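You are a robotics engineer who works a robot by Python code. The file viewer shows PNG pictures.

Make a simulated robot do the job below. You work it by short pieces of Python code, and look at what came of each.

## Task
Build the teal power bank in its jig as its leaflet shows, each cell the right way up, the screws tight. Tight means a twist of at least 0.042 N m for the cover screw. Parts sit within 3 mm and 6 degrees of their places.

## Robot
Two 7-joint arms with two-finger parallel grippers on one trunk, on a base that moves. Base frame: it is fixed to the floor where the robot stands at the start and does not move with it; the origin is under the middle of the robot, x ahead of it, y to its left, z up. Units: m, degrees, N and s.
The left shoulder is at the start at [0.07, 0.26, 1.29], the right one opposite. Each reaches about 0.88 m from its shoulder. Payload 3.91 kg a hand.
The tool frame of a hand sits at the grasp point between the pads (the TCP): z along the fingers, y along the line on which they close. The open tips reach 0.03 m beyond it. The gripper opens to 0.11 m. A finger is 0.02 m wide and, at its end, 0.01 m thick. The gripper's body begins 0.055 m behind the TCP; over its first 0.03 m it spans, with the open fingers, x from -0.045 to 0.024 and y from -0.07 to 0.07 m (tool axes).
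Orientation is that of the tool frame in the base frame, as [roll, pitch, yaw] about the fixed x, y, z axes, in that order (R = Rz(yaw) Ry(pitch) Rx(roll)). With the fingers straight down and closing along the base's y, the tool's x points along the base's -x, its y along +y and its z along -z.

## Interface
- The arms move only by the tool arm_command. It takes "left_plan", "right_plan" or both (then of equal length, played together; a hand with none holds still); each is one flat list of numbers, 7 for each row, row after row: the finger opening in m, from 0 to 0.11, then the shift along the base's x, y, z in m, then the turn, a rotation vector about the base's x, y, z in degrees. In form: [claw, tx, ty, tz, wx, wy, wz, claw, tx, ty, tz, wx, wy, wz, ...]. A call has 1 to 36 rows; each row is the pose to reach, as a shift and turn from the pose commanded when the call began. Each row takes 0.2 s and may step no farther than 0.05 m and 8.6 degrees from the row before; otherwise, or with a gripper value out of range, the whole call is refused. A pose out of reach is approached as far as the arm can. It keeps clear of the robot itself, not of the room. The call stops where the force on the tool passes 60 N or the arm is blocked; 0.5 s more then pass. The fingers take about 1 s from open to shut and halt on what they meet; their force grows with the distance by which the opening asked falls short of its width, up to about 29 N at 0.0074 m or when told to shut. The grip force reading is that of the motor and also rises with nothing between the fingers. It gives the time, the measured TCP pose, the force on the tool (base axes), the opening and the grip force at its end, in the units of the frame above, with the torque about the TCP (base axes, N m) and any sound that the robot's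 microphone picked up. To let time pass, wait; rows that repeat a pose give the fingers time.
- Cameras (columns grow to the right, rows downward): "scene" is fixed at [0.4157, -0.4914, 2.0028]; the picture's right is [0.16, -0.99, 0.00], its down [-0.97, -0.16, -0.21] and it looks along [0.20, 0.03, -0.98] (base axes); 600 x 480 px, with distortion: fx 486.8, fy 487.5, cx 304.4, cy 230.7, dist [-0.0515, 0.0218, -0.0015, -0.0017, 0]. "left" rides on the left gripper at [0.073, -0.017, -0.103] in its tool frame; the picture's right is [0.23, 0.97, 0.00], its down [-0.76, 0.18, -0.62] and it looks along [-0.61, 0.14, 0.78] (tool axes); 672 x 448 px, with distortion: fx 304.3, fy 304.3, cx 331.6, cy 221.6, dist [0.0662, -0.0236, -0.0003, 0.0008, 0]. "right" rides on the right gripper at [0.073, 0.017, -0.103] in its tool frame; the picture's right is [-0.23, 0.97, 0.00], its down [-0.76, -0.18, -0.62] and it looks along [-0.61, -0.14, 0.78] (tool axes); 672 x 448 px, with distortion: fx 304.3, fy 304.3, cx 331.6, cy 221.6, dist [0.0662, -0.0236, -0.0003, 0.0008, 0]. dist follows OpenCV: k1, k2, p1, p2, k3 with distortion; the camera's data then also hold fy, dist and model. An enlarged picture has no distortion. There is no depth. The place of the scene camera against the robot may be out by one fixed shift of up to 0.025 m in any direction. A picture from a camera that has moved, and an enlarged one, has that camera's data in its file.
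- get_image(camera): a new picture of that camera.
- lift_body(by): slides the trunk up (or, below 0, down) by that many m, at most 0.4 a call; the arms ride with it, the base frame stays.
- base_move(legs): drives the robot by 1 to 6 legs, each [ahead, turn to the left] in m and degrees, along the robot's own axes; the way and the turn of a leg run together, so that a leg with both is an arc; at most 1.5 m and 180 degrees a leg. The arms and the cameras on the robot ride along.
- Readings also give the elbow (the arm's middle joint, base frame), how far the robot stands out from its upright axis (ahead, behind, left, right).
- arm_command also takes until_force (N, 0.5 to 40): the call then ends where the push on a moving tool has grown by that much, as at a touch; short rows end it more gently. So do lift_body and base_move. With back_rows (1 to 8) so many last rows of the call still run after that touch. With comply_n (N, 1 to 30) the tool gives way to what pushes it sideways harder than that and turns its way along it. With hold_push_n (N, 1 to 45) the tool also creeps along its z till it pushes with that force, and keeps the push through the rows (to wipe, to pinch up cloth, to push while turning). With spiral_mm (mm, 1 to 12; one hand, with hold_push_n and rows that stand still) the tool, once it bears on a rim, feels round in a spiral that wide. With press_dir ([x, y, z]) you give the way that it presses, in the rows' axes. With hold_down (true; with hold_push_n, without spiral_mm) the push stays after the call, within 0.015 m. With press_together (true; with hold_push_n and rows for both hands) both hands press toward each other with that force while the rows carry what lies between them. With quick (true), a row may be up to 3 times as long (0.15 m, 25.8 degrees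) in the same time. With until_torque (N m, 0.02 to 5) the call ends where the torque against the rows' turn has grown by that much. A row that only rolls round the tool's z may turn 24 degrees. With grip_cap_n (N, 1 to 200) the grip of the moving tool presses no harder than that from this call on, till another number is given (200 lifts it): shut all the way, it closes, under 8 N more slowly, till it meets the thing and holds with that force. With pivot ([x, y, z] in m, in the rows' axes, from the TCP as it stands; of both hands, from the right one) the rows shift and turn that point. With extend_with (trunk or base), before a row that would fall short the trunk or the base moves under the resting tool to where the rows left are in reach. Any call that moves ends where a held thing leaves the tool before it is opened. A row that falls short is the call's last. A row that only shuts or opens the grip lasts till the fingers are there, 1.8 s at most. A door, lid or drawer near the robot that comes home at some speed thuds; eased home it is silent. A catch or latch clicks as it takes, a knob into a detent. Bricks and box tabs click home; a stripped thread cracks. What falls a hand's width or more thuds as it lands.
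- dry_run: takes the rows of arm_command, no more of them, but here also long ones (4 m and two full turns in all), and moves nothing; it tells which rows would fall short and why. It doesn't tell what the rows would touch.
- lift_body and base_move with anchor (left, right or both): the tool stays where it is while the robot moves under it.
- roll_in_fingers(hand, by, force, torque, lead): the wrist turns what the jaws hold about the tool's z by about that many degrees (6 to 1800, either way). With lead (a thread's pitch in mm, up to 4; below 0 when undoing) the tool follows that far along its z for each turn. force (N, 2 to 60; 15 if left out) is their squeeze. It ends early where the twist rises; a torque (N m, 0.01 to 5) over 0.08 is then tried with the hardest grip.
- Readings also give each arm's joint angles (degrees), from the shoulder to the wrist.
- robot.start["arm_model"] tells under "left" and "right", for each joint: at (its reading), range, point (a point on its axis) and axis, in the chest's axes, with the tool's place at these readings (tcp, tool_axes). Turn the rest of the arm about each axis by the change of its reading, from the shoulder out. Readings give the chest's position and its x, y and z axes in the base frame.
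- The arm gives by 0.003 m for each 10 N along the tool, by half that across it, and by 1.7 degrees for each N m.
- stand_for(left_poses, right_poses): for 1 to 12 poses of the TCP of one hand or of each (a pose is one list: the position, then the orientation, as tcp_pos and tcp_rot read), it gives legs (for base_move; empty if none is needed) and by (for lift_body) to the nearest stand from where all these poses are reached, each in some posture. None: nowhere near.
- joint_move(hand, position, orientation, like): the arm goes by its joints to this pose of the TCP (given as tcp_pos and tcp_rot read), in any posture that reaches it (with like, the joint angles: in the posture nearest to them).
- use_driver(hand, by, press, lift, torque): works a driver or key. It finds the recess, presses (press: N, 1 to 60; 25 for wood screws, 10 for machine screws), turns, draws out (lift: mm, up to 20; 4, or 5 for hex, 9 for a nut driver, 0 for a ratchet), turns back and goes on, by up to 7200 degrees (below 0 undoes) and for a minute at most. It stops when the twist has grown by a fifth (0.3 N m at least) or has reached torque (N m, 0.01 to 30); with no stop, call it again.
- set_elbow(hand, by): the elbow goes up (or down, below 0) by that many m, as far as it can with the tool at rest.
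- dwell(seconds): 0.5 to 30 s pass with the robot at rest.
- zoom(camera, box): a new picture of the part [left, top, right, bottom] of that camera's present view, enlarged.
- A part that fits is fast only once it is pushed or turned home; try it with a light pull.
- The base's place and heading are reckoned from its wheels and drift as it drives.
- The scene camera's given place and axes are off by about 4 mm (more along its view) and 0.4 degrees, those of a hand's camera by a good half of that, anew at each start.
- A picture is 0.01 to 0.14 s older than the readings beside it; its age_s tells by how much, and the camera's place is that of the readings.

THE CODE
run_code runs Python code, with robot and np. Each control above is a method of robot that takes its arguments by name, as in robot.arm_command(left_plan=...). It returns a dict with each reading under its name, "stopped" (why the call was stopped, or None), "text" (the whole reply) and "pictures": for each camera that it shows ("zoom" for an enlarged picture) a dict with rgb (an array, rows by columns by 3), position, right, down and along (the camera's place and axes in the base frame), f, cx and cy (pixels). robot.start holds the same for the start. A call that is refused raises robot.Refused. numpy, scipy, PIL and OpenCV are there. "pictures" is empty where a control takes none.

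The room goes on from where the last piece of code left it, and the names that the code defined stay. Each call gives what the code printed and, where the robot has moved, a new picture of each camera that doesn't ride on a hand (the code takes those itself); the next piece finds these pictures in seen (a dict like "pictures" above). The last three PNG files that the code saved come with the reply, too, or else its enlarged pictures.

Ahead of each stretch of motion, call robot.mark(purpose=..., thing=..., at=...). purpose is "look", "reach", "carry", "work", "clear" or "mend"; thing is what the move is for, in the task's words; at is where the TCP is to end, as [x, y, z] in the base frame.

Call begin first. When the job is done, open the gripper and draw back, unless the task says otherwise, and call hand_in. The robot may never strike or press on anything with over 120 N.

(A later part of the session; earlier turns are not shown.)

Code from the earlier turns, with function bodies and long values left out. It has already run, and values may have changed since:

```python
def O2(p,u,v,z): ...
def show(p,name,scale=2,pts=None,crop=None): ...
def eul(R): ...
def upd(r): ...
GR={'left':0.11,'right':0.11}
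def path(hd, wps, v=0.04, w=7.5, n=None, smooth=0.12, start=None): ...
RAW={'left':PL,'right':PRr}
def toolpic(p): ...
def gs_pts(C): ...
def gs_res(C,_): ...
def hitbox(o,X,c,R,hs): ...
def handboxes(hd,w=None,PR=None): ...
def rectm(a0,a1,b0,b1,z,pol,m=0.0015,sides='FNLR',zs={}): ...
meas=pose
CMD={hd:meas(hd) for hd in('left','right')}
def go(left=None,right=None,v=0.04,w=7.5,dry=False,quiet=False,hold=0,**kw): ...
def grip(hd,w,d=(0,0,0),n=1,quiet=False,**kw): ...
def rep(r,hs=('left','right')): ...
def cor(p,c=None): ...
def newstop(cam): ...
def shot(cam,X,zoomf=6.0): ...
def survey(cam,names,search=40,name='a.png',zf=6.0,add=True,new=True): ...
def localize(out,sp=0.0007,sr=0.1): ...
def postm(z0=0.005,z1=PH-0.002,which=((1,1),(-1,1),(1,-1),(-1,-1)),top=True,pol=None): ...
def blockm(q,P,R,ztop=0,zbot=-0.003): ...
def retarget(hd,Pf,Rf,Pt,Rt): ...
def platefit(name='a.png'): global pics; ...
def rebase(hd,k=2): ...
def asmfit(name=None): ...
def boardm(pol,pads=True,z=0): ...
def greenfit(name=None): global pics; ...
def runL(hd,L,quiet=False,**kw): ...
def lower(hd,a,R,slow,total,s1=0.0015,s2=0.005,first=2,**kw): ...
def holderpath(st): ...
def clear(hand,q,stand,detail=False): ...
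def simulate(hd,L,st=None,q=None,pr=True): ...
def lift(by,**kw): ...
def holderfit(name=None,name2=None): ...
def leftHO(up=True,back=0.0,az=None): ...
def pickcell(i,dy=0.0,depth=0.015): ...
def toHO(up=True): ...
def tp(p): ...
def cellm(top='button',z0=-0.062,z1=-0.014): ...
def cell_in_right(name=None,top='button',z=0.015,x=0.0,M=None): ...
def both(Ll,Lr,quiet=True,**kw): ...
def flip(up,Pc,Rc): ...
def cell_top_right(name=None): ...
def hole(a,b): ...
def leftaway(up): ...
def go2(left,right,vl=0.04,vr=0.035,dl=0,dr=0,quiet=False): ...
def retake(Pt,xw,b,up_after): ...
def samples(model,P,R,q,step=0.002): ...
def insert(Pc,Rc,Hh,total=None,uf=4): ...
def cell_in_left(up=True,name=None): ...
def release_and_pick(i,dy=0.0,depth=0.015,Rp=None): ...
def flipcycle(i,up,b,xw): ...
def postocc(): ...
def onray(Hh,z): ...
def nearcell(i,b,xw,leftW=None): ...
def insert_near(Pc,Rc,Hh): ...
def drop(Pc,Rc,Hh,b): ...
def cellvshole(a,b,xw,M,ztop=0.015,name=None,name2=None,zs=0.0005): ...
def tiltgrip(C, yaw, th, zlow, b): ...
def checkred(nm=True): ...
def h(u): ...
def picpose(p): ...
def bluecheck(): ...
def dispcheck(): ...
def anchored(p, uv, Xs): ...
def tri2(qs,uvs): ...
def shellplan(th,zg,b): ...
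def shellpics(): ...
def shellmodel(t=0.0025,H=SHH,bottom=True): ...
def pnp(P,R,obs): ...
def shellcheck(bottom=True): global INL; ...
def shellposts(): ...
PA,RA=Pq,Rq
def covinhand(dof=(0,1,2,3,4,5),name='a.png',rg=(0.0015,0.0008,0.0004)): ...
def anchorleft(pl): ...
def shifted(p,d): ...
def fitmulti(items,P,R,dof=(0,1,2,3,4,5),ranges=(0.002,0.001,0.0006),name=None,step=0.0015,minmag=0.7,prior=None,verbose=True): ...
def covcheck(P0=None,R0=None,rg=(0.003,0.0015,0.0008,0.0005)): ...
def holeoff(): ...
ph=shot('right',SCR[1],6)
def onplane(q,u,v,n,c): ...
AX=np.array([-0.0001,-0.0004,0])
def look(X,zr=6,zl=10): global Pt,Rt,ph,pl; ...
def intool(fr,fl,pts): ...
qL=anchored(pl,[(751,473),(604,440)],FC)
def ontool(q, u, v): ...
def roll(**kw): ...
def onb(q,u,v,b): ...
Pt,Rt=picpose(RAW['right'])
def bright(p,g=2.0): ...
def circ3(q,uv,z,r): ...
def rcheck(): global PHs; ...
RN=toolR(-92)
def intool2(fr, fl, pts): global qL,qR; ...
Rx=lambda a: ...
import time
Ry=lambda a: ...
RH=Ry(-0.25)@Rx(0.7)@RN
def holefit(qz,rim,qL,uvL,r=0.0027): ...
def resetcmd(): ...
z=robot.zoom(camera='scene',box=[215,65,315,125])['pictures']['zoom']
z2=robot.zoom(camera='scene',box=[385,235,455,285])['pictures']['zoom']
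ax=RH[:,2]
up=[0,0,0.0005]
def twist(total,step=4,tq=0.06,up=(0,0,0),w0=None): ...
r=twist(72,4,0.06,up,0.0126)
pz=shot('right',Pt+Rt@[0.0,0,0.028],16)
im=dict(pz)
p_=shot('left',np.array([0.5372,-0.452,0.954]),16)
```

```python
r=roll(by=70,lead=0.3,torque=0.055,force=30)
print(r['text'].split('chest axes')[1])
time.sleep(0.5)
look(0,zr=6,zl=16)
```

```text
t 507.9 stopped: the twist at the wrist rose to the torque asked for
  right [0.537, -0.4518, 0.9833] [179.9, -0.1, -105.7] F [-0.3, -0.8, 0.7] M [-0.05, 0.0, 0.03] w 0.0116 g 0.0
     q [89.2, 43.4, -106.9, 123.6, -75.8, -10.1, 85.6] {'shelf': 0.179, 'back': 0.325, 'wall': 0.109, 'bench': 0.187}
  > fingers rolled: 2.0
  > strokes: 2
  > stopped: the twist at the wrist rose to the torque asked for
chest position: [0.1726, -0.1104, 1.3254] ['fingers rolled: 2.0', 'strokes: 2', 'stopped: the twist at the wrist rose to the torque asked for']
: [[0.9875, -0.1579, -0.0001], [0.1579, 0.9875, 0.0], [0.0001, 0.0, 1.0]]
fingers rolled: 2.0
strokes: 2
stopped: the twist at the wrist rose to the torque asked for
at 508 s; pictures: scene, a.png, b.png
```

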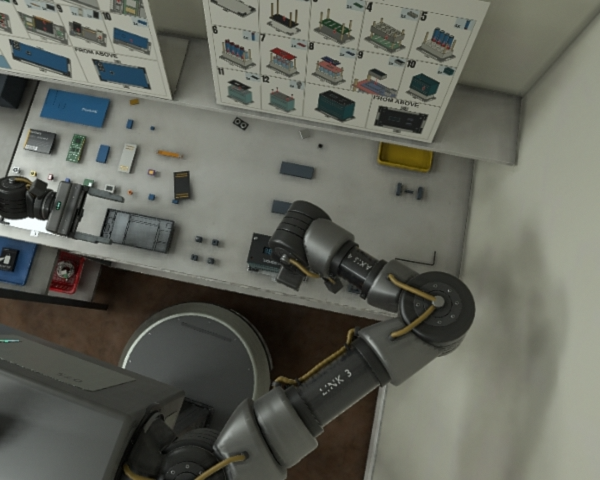

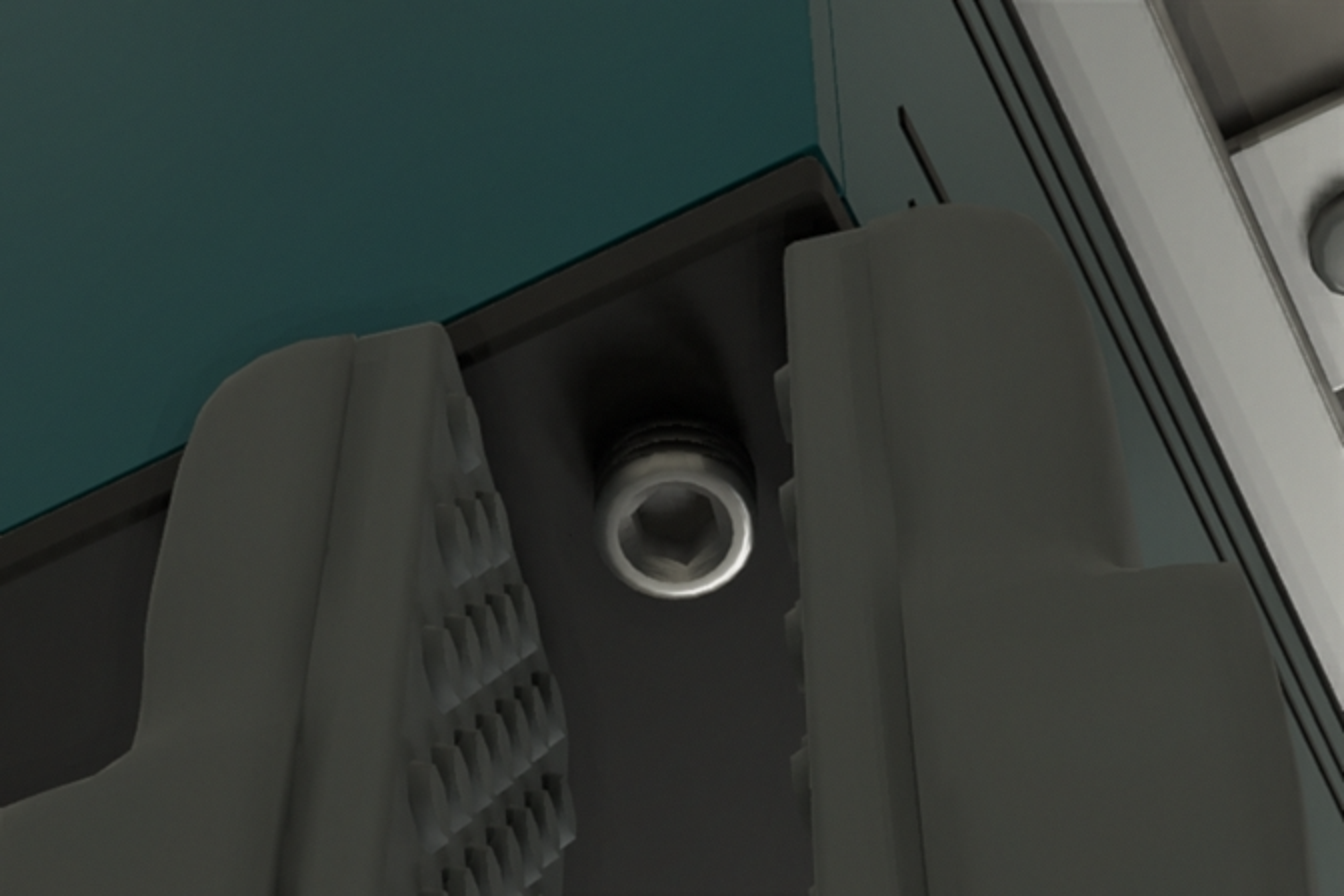

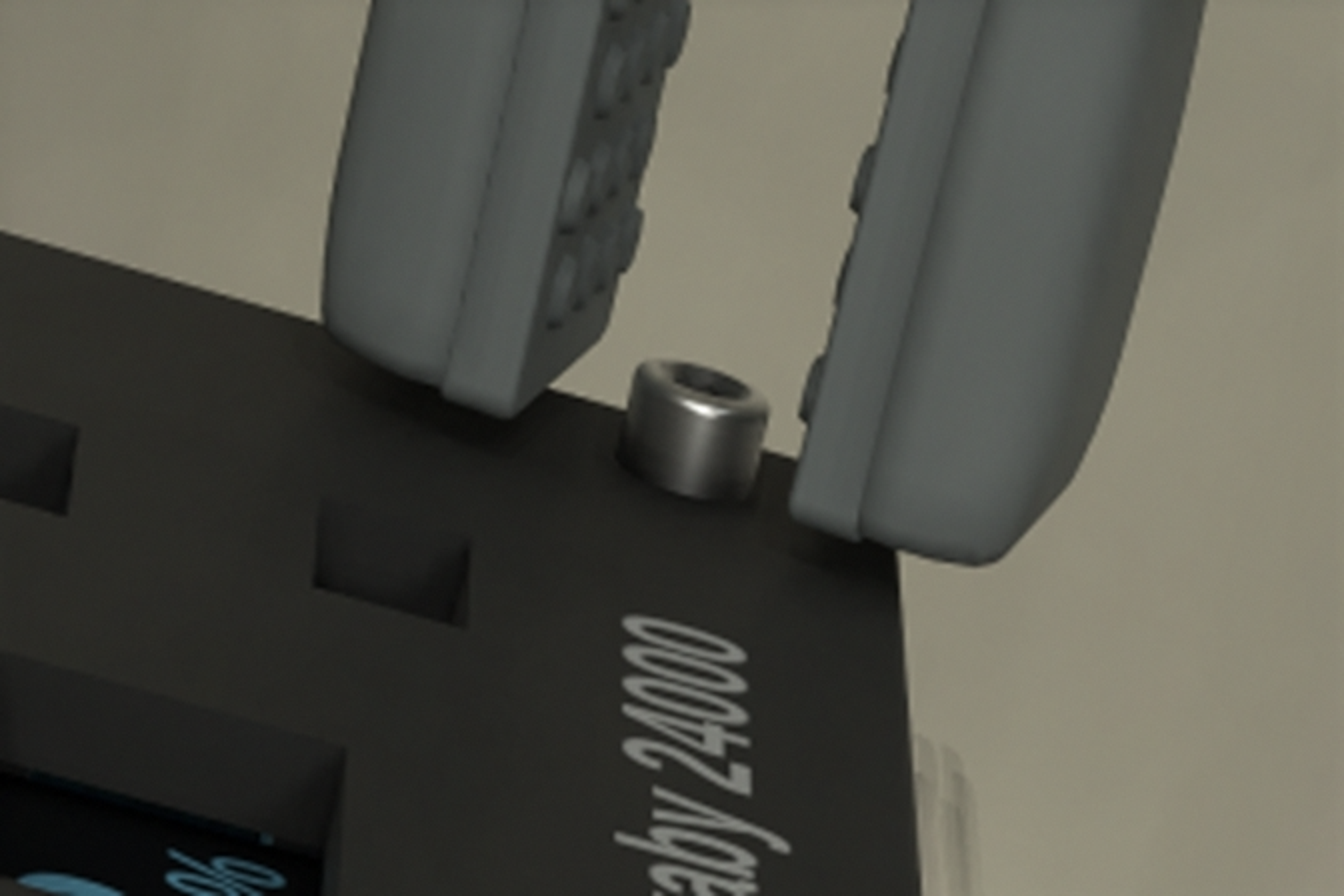

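```python
P,R=meas('right');CMD['right']=(np.array([0.537,-0.452,0.9832]),R);GR['right']=0.0116
T0=np.array([0.537+0.0476,-0.452+0.1045,0.9872])
robot.mark(purpose='reach',thing='cover screw',at=[float(T0[0]),float(T0[1]),0.9835])
L=[(CMD['right'][0]+[0,0,0.006],R,0.0116)]
W=[(CMD['right'][0]+[0.003,0.007,0.014],R,0.016),(T0+[-0.003,-0.007,0.010],RN,0.016),(T0,RN,0.016)]
L+=path('right',W,0.04,start=L[-1][:2])
for p_,R_,g_ in L: print(p_.round(4),round(g_,4))
runL('right',L)
time.sleep(0.5)
look(0,zr=6,zl=14);print(Pt,eul(Rt))
```

```text
[ 0.537  -0.452   0.9892] 0.0116
[ 0.5392 -0.4469  0.9941] 0.0147
[ 0.5484 -0.4267  0.9963] 0.016
[ 0.5611 -0.3991  0.9972] 0.016
[ 0.5737 -0.3716  0.996 ] 0.016
[ 0.5827 -0.3519  0.993 ] 0.016
[ 0.5846 -0.3475  0.9872] 0.016
right meas-cmd [-2.4  -0.7   1.1  -0.4   0.11 -0.2 ]
t 509.8 stopped: None
  right [0.5822, -0.3482, 0.9883] [179.9, -0.4, -92.2] F [-0.3, -0.1, 0.3] M [0.01, -0.02, 0.01] w 0.0161 g 0.1
     q [94.9, 23.7, -112.2, 116.1, -70.2, -4.6, 83.9] {'shelf': 0.142, 'back': 0.288, 'wall': 0.214, 'bench': 0.192}
[ 0.5823 -0.3479  0.9878] [np.float64(-179.98172784385616), np.float64(-0.20060580467972441), np.float64(-92.26585440750392)]
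at 510 s; pictures: scene, a.png, b.png
```

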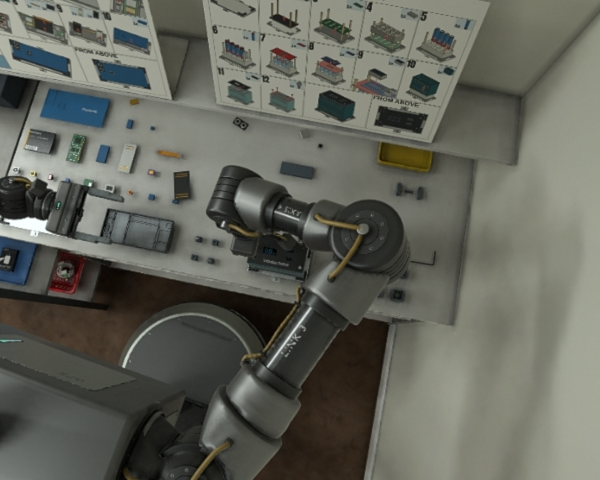

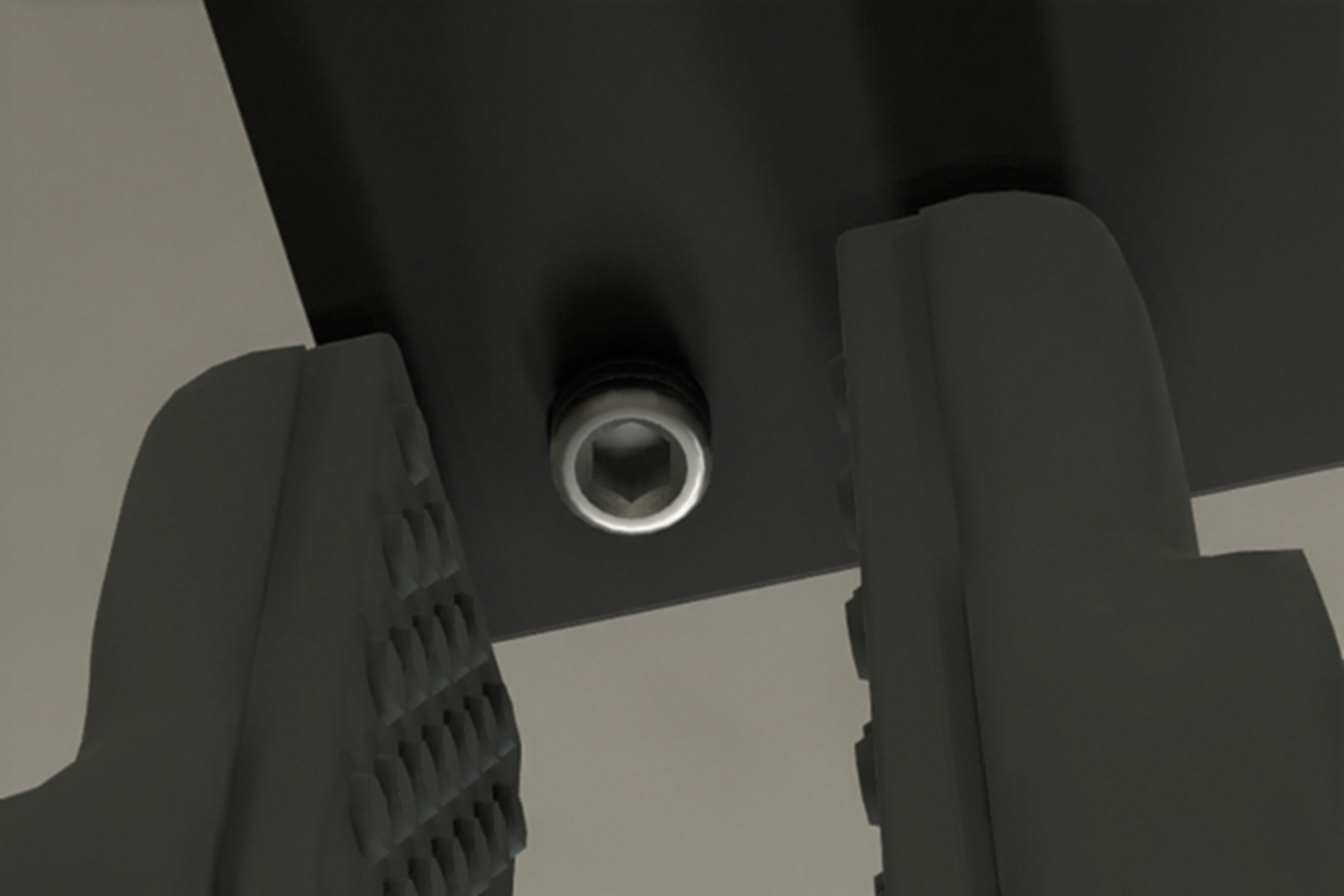

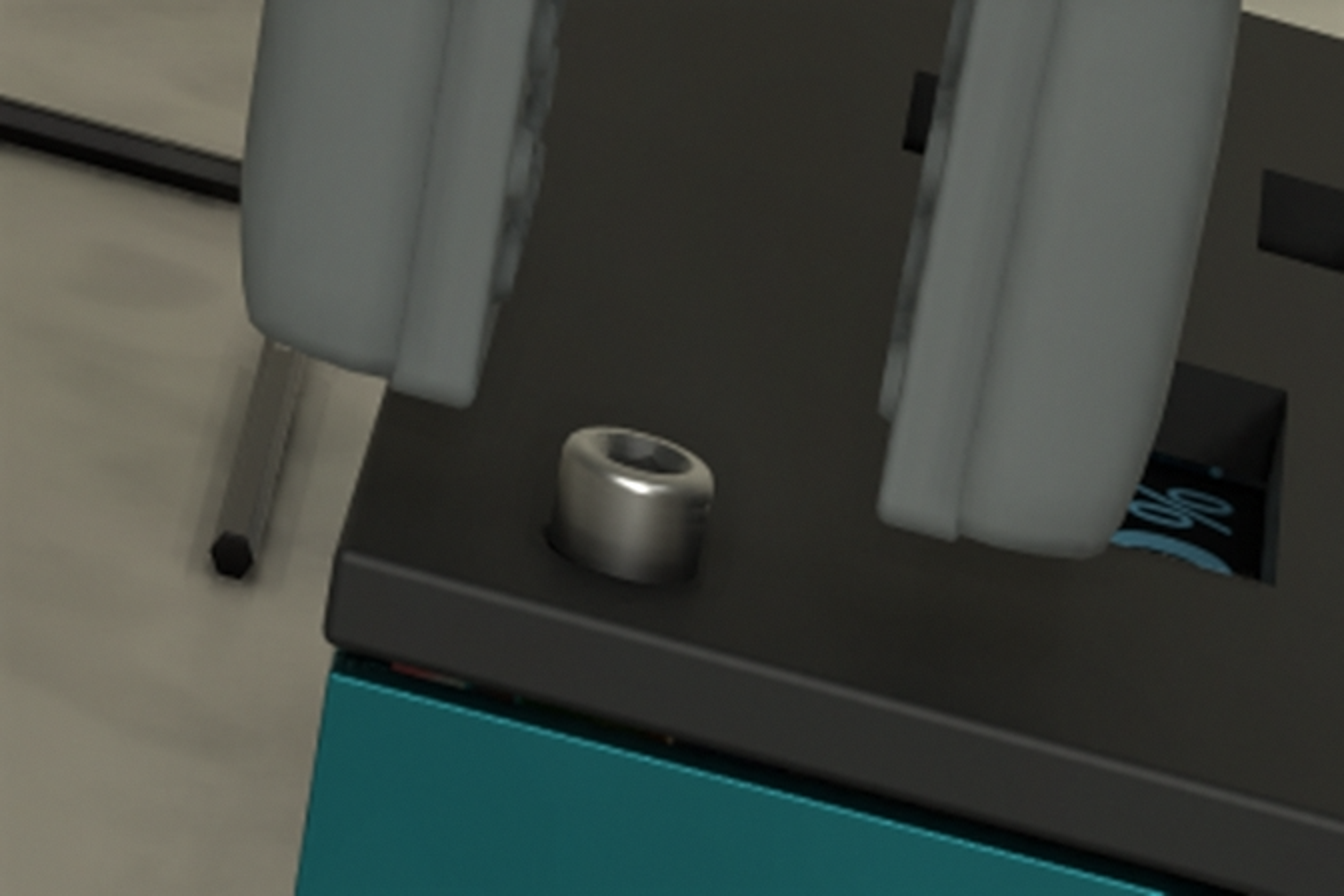

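```python
o=intool2([(390,333),(837,234)],[(471,407),(879,517)],[('head',(633,469),(645,456))])
print(RAW['right']['age_s'],RAW['left']['age_s'])
```

```text
corners [[9.91, -9.17, 29.8], [9.96, 8.37, 29.8]]
left shift [1.01 5.16 0.  ]
head [ 0.51 -1.52 32.91]
0.116 0.109
at 510 s; pictures: none, as the robot has not moved
```

```python
P0=CMD['right'][0]
go(right=[(P0+[0.0013,-0.0005,-0.005],Rx(0.3)@RN,0.0125)],v=0.01,hold=1)
look(0,zr=6,zl=14);print(Pt,eul(Rt))
```

```text
right meas-cmd [-0.6  -1.1   0.   -0.19  0.2  -0.3 ]
t 510.4 stopped: None
  right [0.5853, -0.3491, 0.9822] [179.8, 0.1, -92.3] F [-0.3, -0.3, 0.3] M [-0.01, 0.0, 0.02] w 0.0126 g 0.0
     q [94.3, 24.1, -112.3, 115.2, -69.5, -4.9, 82.6] {'shelf': 0.139, 'back': 0.285, 'wall': 0.212, 'bench': 0.187}
[ 0.5855 -0.3488  0.9822] [np.float64(179.88138223673118), np.float64(0.30951075974289044), np.float64(-92.23097163726096)]
at 510 s; pictures: scene, a.png, b.png
```

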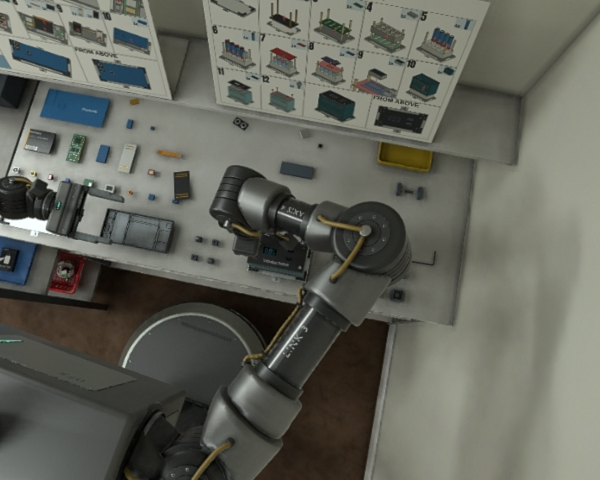

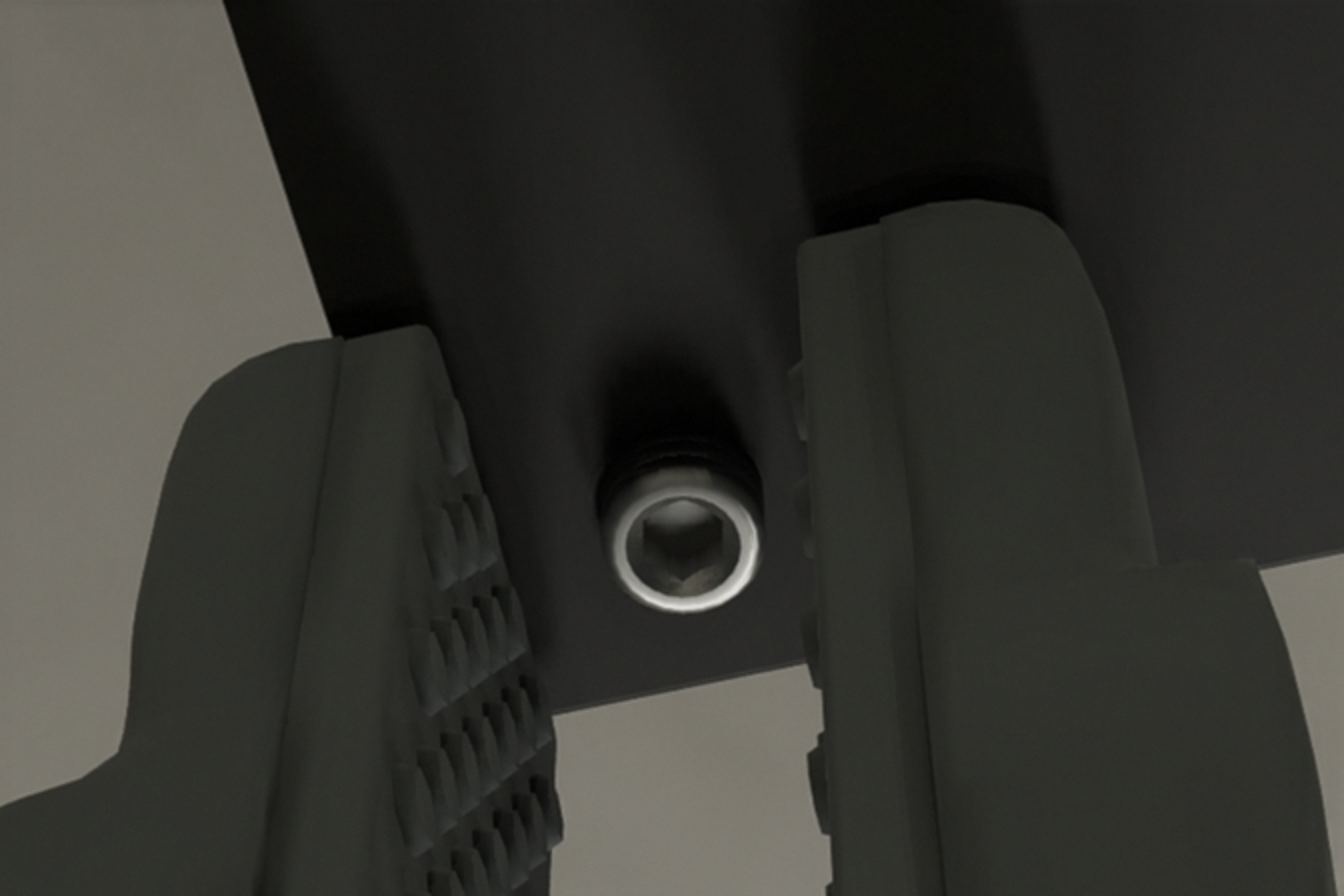

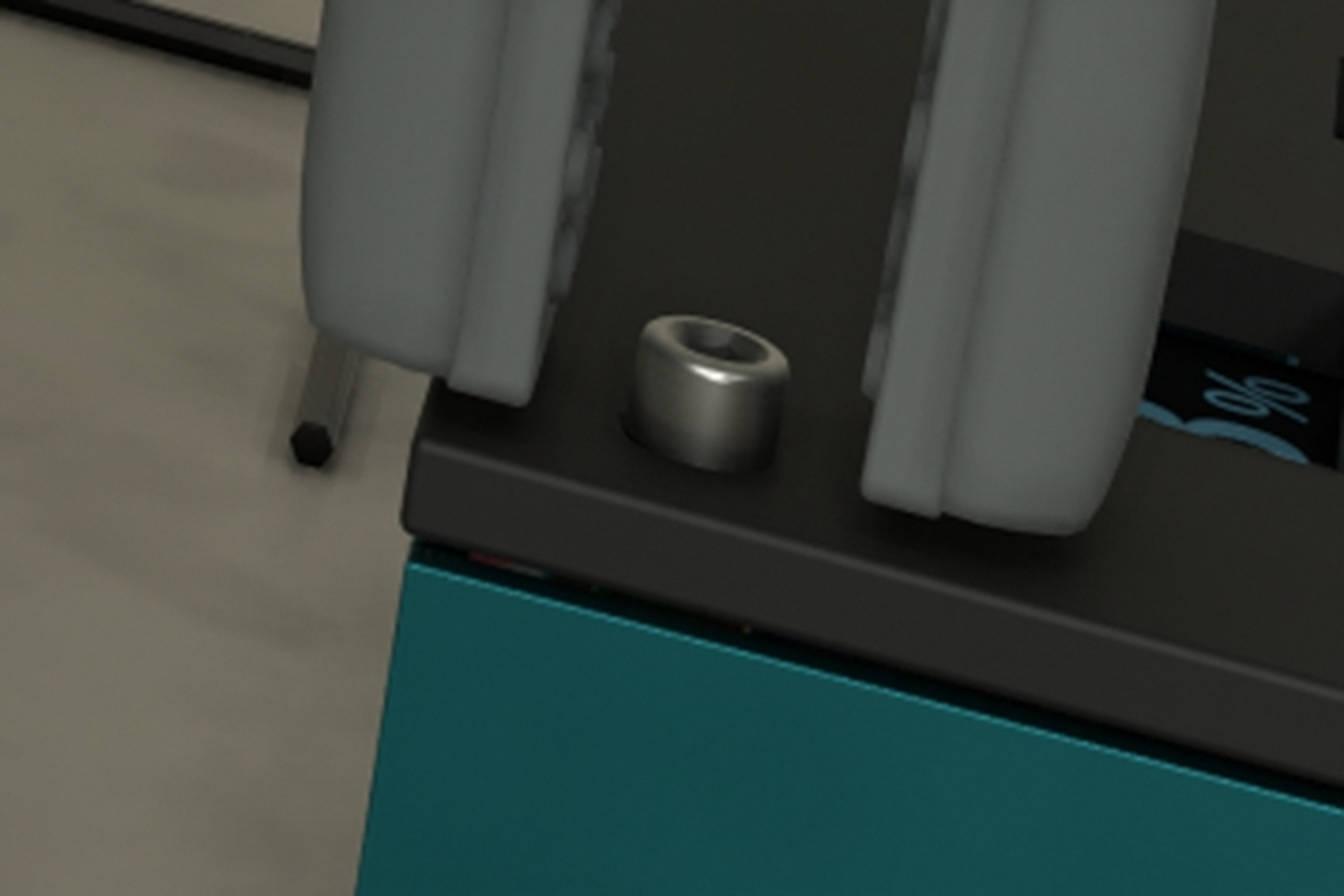

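```python
o=intool2([(430,324),(799,242)],[(527,407),(862,495)],[('head',(685,547),(722,345))])
print('cover edge z in tool',[(Rt.T@((lambda d_: qL['position']+d_*((Pt[1]+0.009+0.0)-qL['position'][1])/d_[1])(O2(qL,u,v,0)-qL['position'])-Pt))[2]*1e3 for u,v in [(560,478),(860,561)]])
```

```text
corners [[9.92, -7.57, 29.8], [9.98, 6.91, 29.8]]
left shift [2.15 8.36 0.  ]
head [-0.77  0.29 28.1 ]
cover edge z in tool [np.float64(32.52322100065748), np.float64(32.77984201789488)]
at 510 s; pictures: none, as the robot has not moved
```

```python
robot.mark(purpose='work',thing='cover screw',at=[0.5849,-0.3483,0.9815])
r=grip('right',0.0125,d=(-0.0003,0.0007,-0.0004))
r=roll(by=540,lead=0.7,torque=0.06,force=30)
look(0,zr=6,zl=14);print(Pt,eul(Rt))
```

```text
t 510.8 stopped: None
  right [0.5848, -0.3499, 0.9824] [179.9, 0.1, -92.3] F [-0.7, -1.0, -1.2] M [0.0, 0.01, 0.01] w 0.0126 g 0.1
     q [94.1, 24.1, -112.3, 115.3, -69.5, -5.1, 82.7] {'shelf': 0.139, 'back': 0.285, 'wall': 0.212, 'bench': 0.186}
t 542.2 stopped: the twist at the wrist rose to the torque asked for
  right [0.5845, -0.3475, 0.9819] [179.7, -0.2, -41.4] F [0.3, -0.9, -0.7] M [0.02, -0.01, 0.03] w 0.0122 g 0.0
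     q [88.4, 25.2, -103.4, 114.3, -78.1, -7.1, 31.0] {'shelf': 0.125, 'back': 0.27, 'wall': 0.205, 'bench': 0.185}
  > fingers rolled: 189.0
  > strokes: 5
  > stopped: the twist at the wrist rose to the torque asked for
chest position: [0.1729, -0.1108, 1.319] ['fingers rolled: 189.0', 'strokes: 5', 'stopped: the twist at the wrist rose to the torque asked for']
[ 0.5847 -0.3479  0.981 ] [np.float64(179.77936858342608), np.float64(-0.02247407575536498), np.float64(-41.469020972413155)]
at 542 s; pictures: scene, a.png, b.png
```

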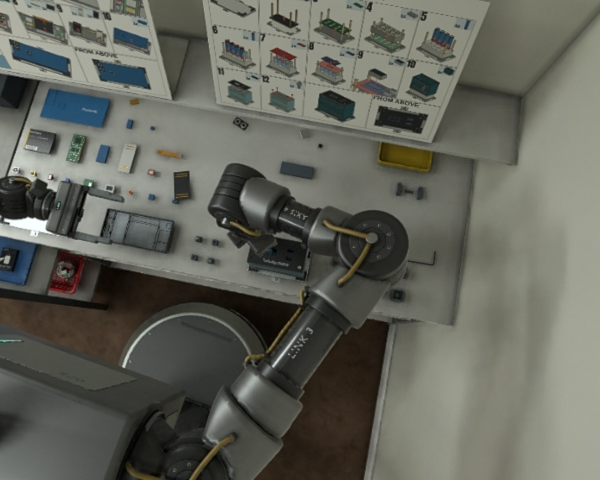

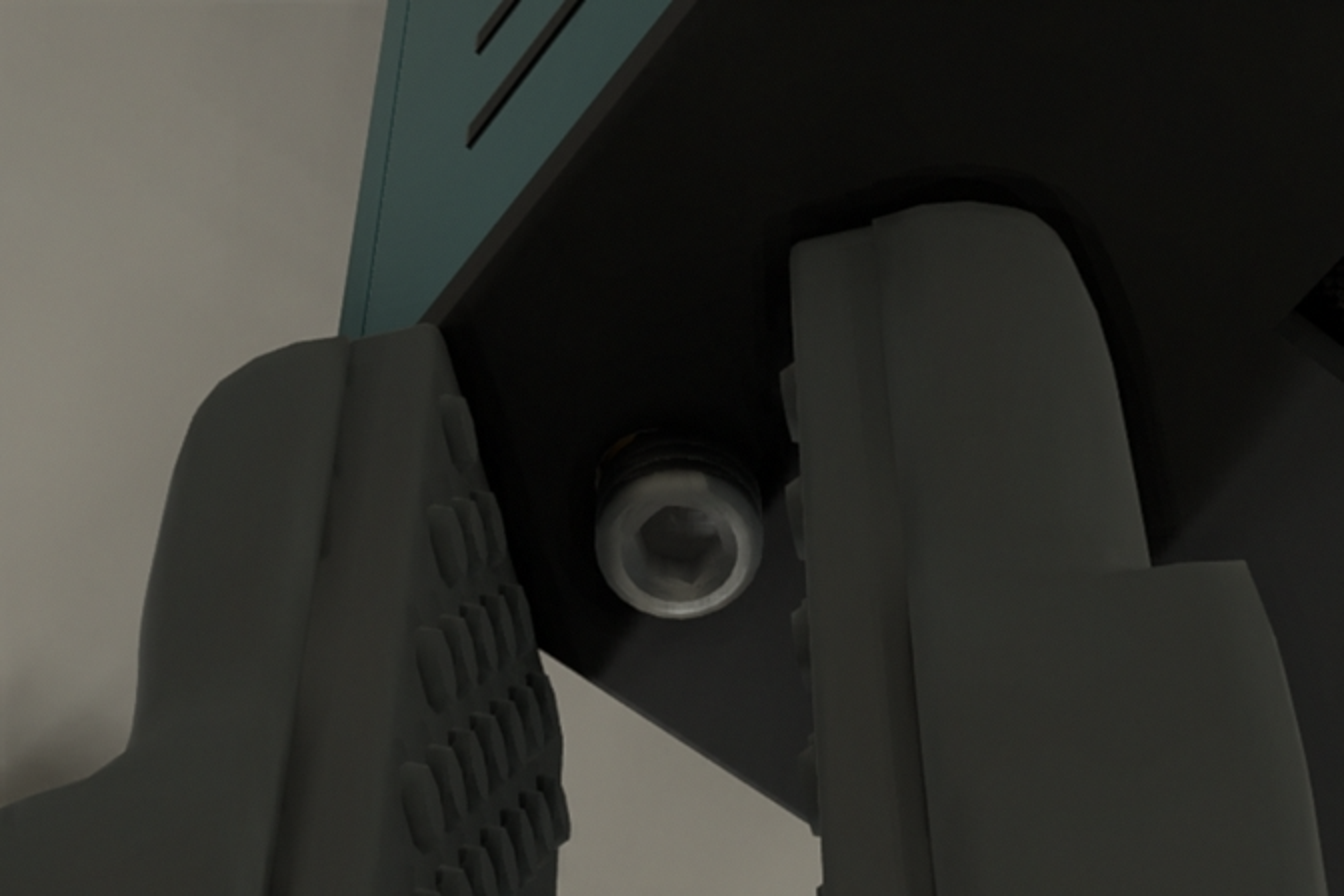

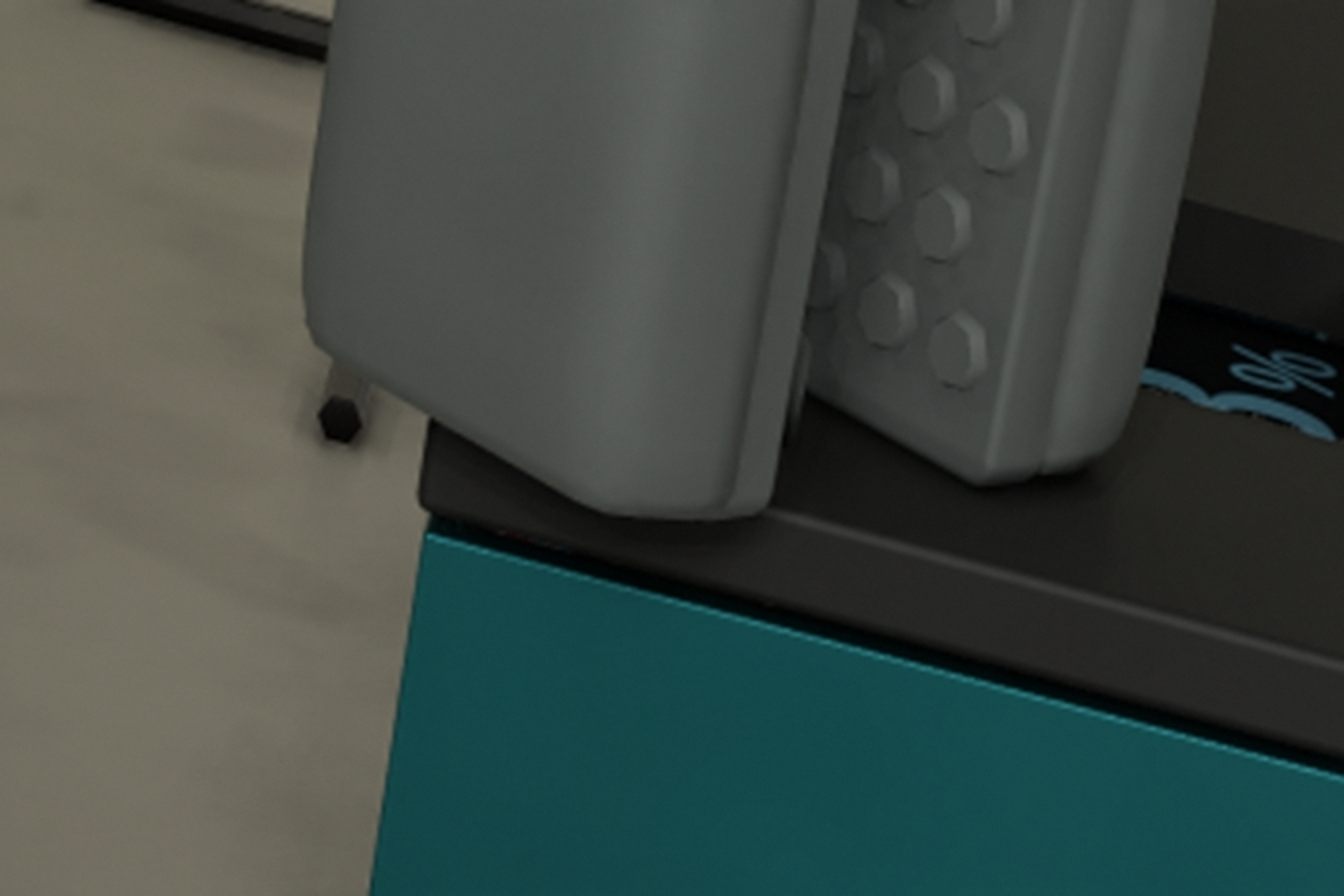

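```python
o=intool2([(437,324),(791,246)],[(771,513),(983,487)],[])
qR=cor(ph)
for zt in (0.027,0.0275,0.028):
    print(zt,((onplane(cor(tp(ph)),679,549,(0,0,1),zt)-AX)*1e3).round(2))
Hd=Pt+Rt@onplane(cor(tp(ph)),679,549,(0,0,1),0.0275)
print('cover edge z in tool',[(Rt.T@((lambda d_: qL['position']+d_*((Hd[1]+0.009+dy)-qL['position'][1])/d_[1])(O2(qL,u,v,0)-qL['position'])-Pt))[2]*1e3 for u,v,dy in [(820,524,0.0003),(1200,630,0.0009)]])
pz=shot('right',Pt+Rt@[0.0,0,0.029],16);im=dict(pz);im['rgb']=bright(pz,4.0);show(im,'a.png',2)
p_=shot('left',Pt+Rt@[0.0,0,0.031],14);p_['rgb']=bright(p_,3.5);show(p_,'b.png',2)
p_=shot('scene',np.r_[PA[:2],0.95],6);p_['rgb']=bright(p_,1.5);show(p_,'c.png',2)
```

```text
corners [[9.86, -7.31, 29.8], [9.89, 6.58, 29.8]]
left shift [0.35 5.53 0.  ]
0.027 [-0.18  0.22 27.  ]
0.0275 [-0.46  0.15 27.5 ]
0.028 [-0.74  0.09 28.  ]
cover edge z in tool [np.float64(30.414028953502402), np.float64(30.601835788387216)]
at 542 s; pictures: a.png, b.png, c.png
```

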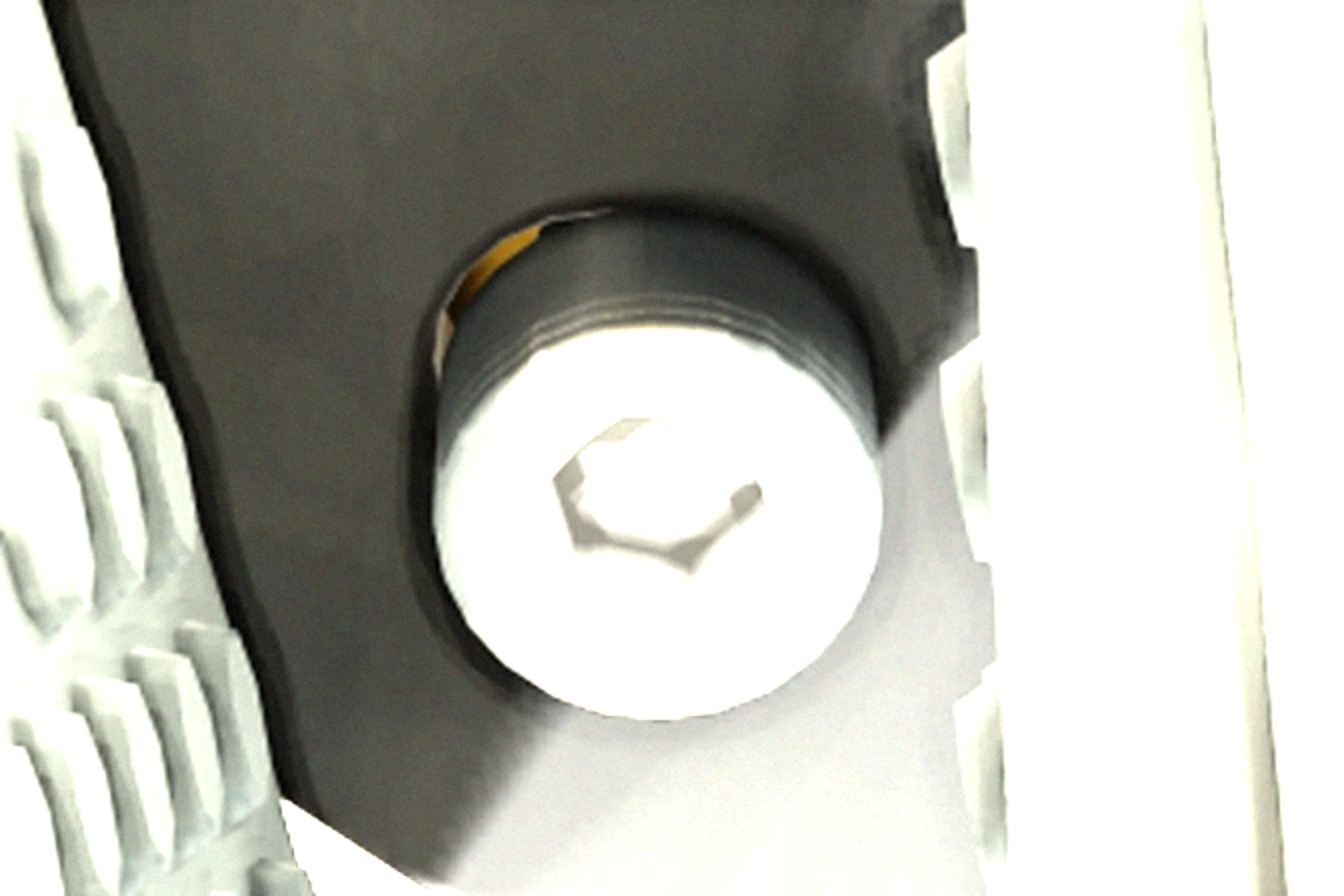

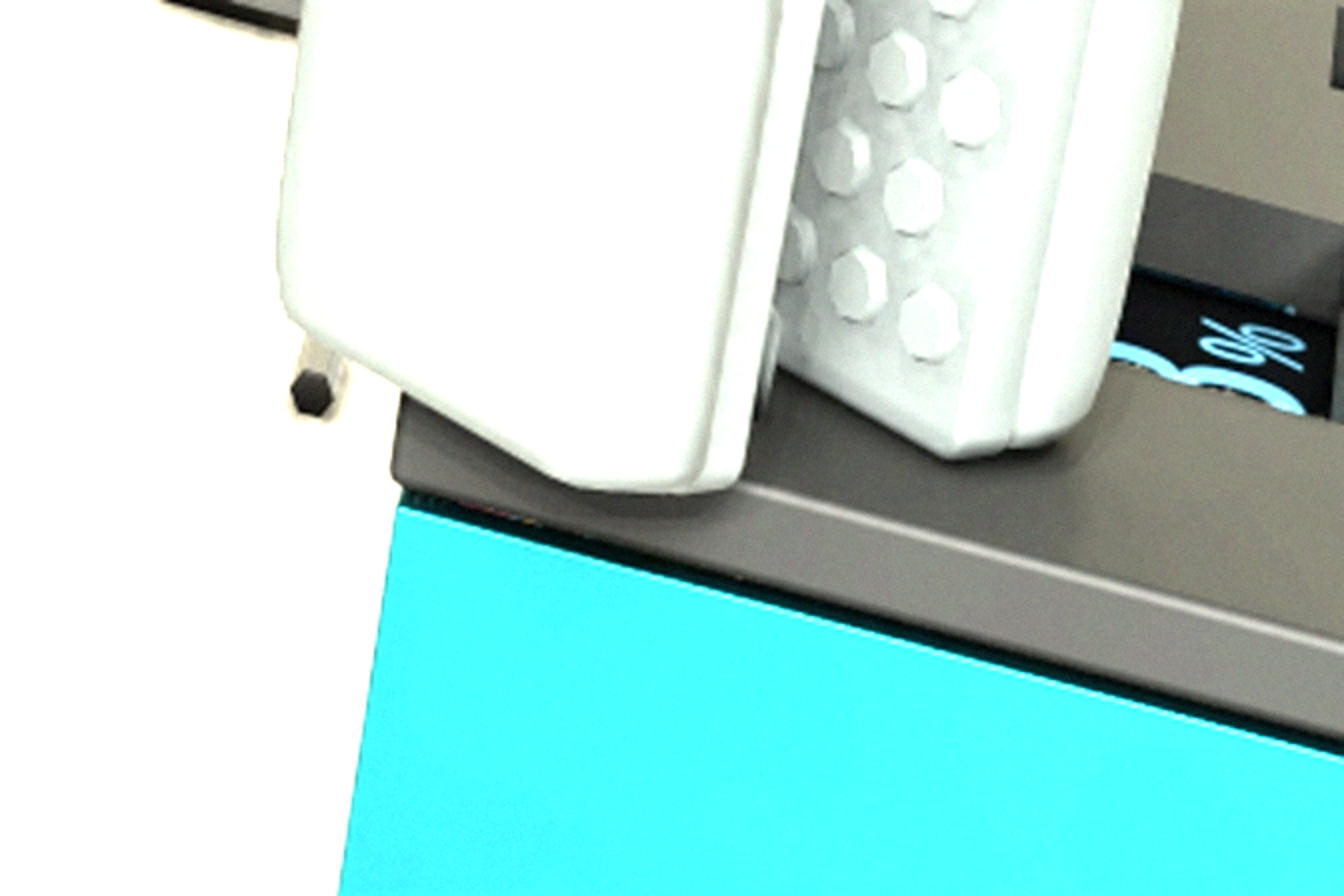

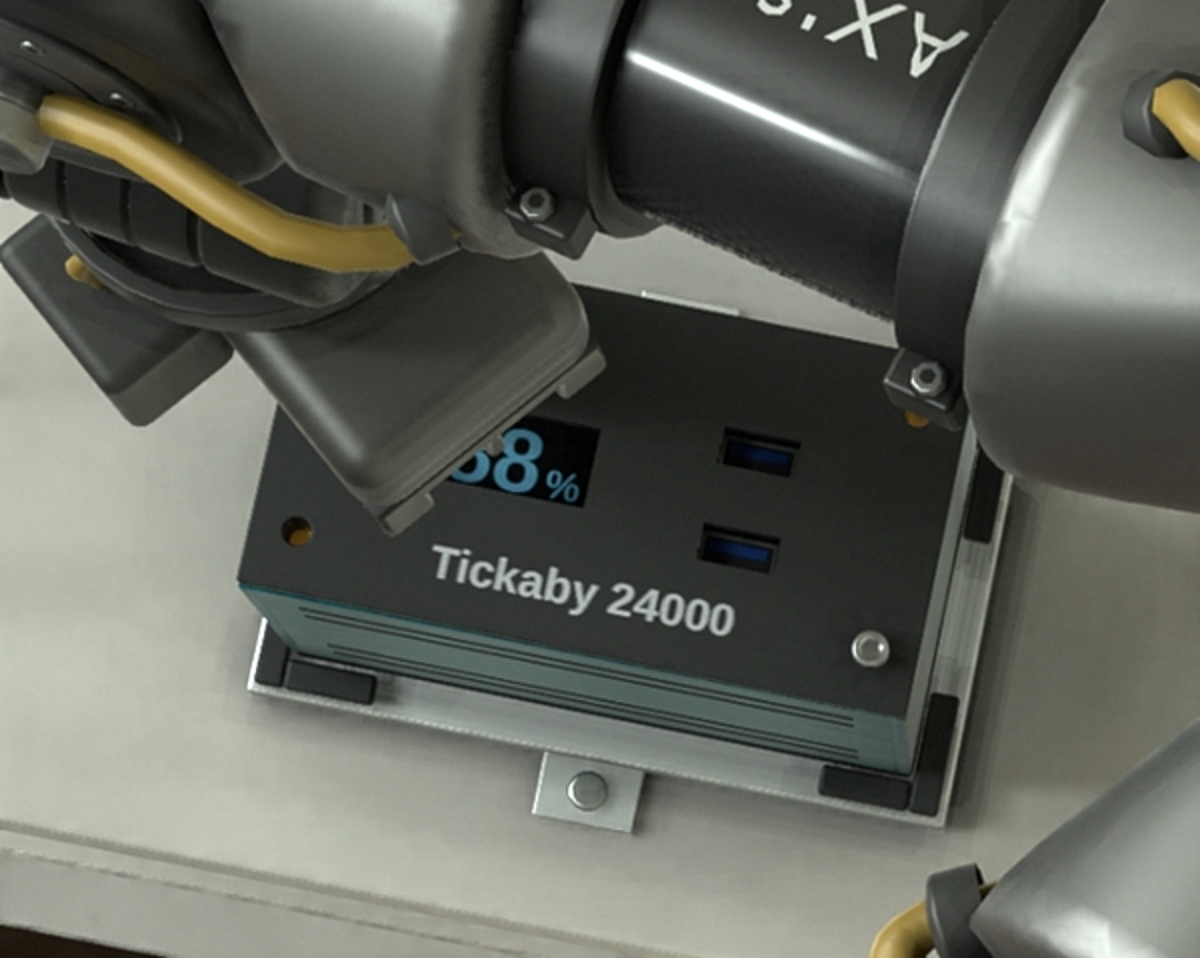

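```python
r=upd(robot.arm_command(right_plan=[0.0122,0,0,0.0013,0,0,0]));rep(r,('right',))
r=roll(by=400,lead=0.3,torque=0.06,force=30)
look(0,zr=6,zl=14);print(Pt,eul(Rt))
```

```text
t 542.9 stopped: None
  right [0.5863, -0.3478, 0.9829] [179.7, -0.1, -41.4] F [0.4, -0.3, 0.2] M [-0.02, -0.04, -0.02] w 0.0123 g 0.1
     q [89.1, 24.9, -104.9, 114.2, -76.7, -6.9, 31.1] {'shelf': 0.124, 'back': 0.27, 'wall': 0.207, 'bench': 0.187}
t 565.8 stopped: the twist at the wrist rose to the torque asked for
  right [0.5847, -0.3479, 0.9836] [-180.0, -0.2, -26.7] F [-0.1, -0.4, 0.3] M [0.02, -0.01, 0.0] w 0.0121 g 0.1
     q [85.9, 25.8, -100.0, 114.3, -80.7, -8.3, 15.7] {'shelf': 0.11, 'back': 0.256, 'wall': 0.202, 'bench': 0.187}
  > fingers rolled: 86.0
  > strokes: 4
  > stopped: the twist at the wrist rose to the torque asked for
chest position: [0.1733, -0.1107, 1.3227] ['fingers rolled: 86.0', 'strokes: 4', 'stopped: the twist at the wrist rose to the torque asked for']
[ 0.5847 -0.347   0.9838] [np.float64(-179.99873550292835), np.float64(0.05821967875668087), np.float64(-26.701446314594207)]
at 566 s; pictures: scene, a.png, b.png
```

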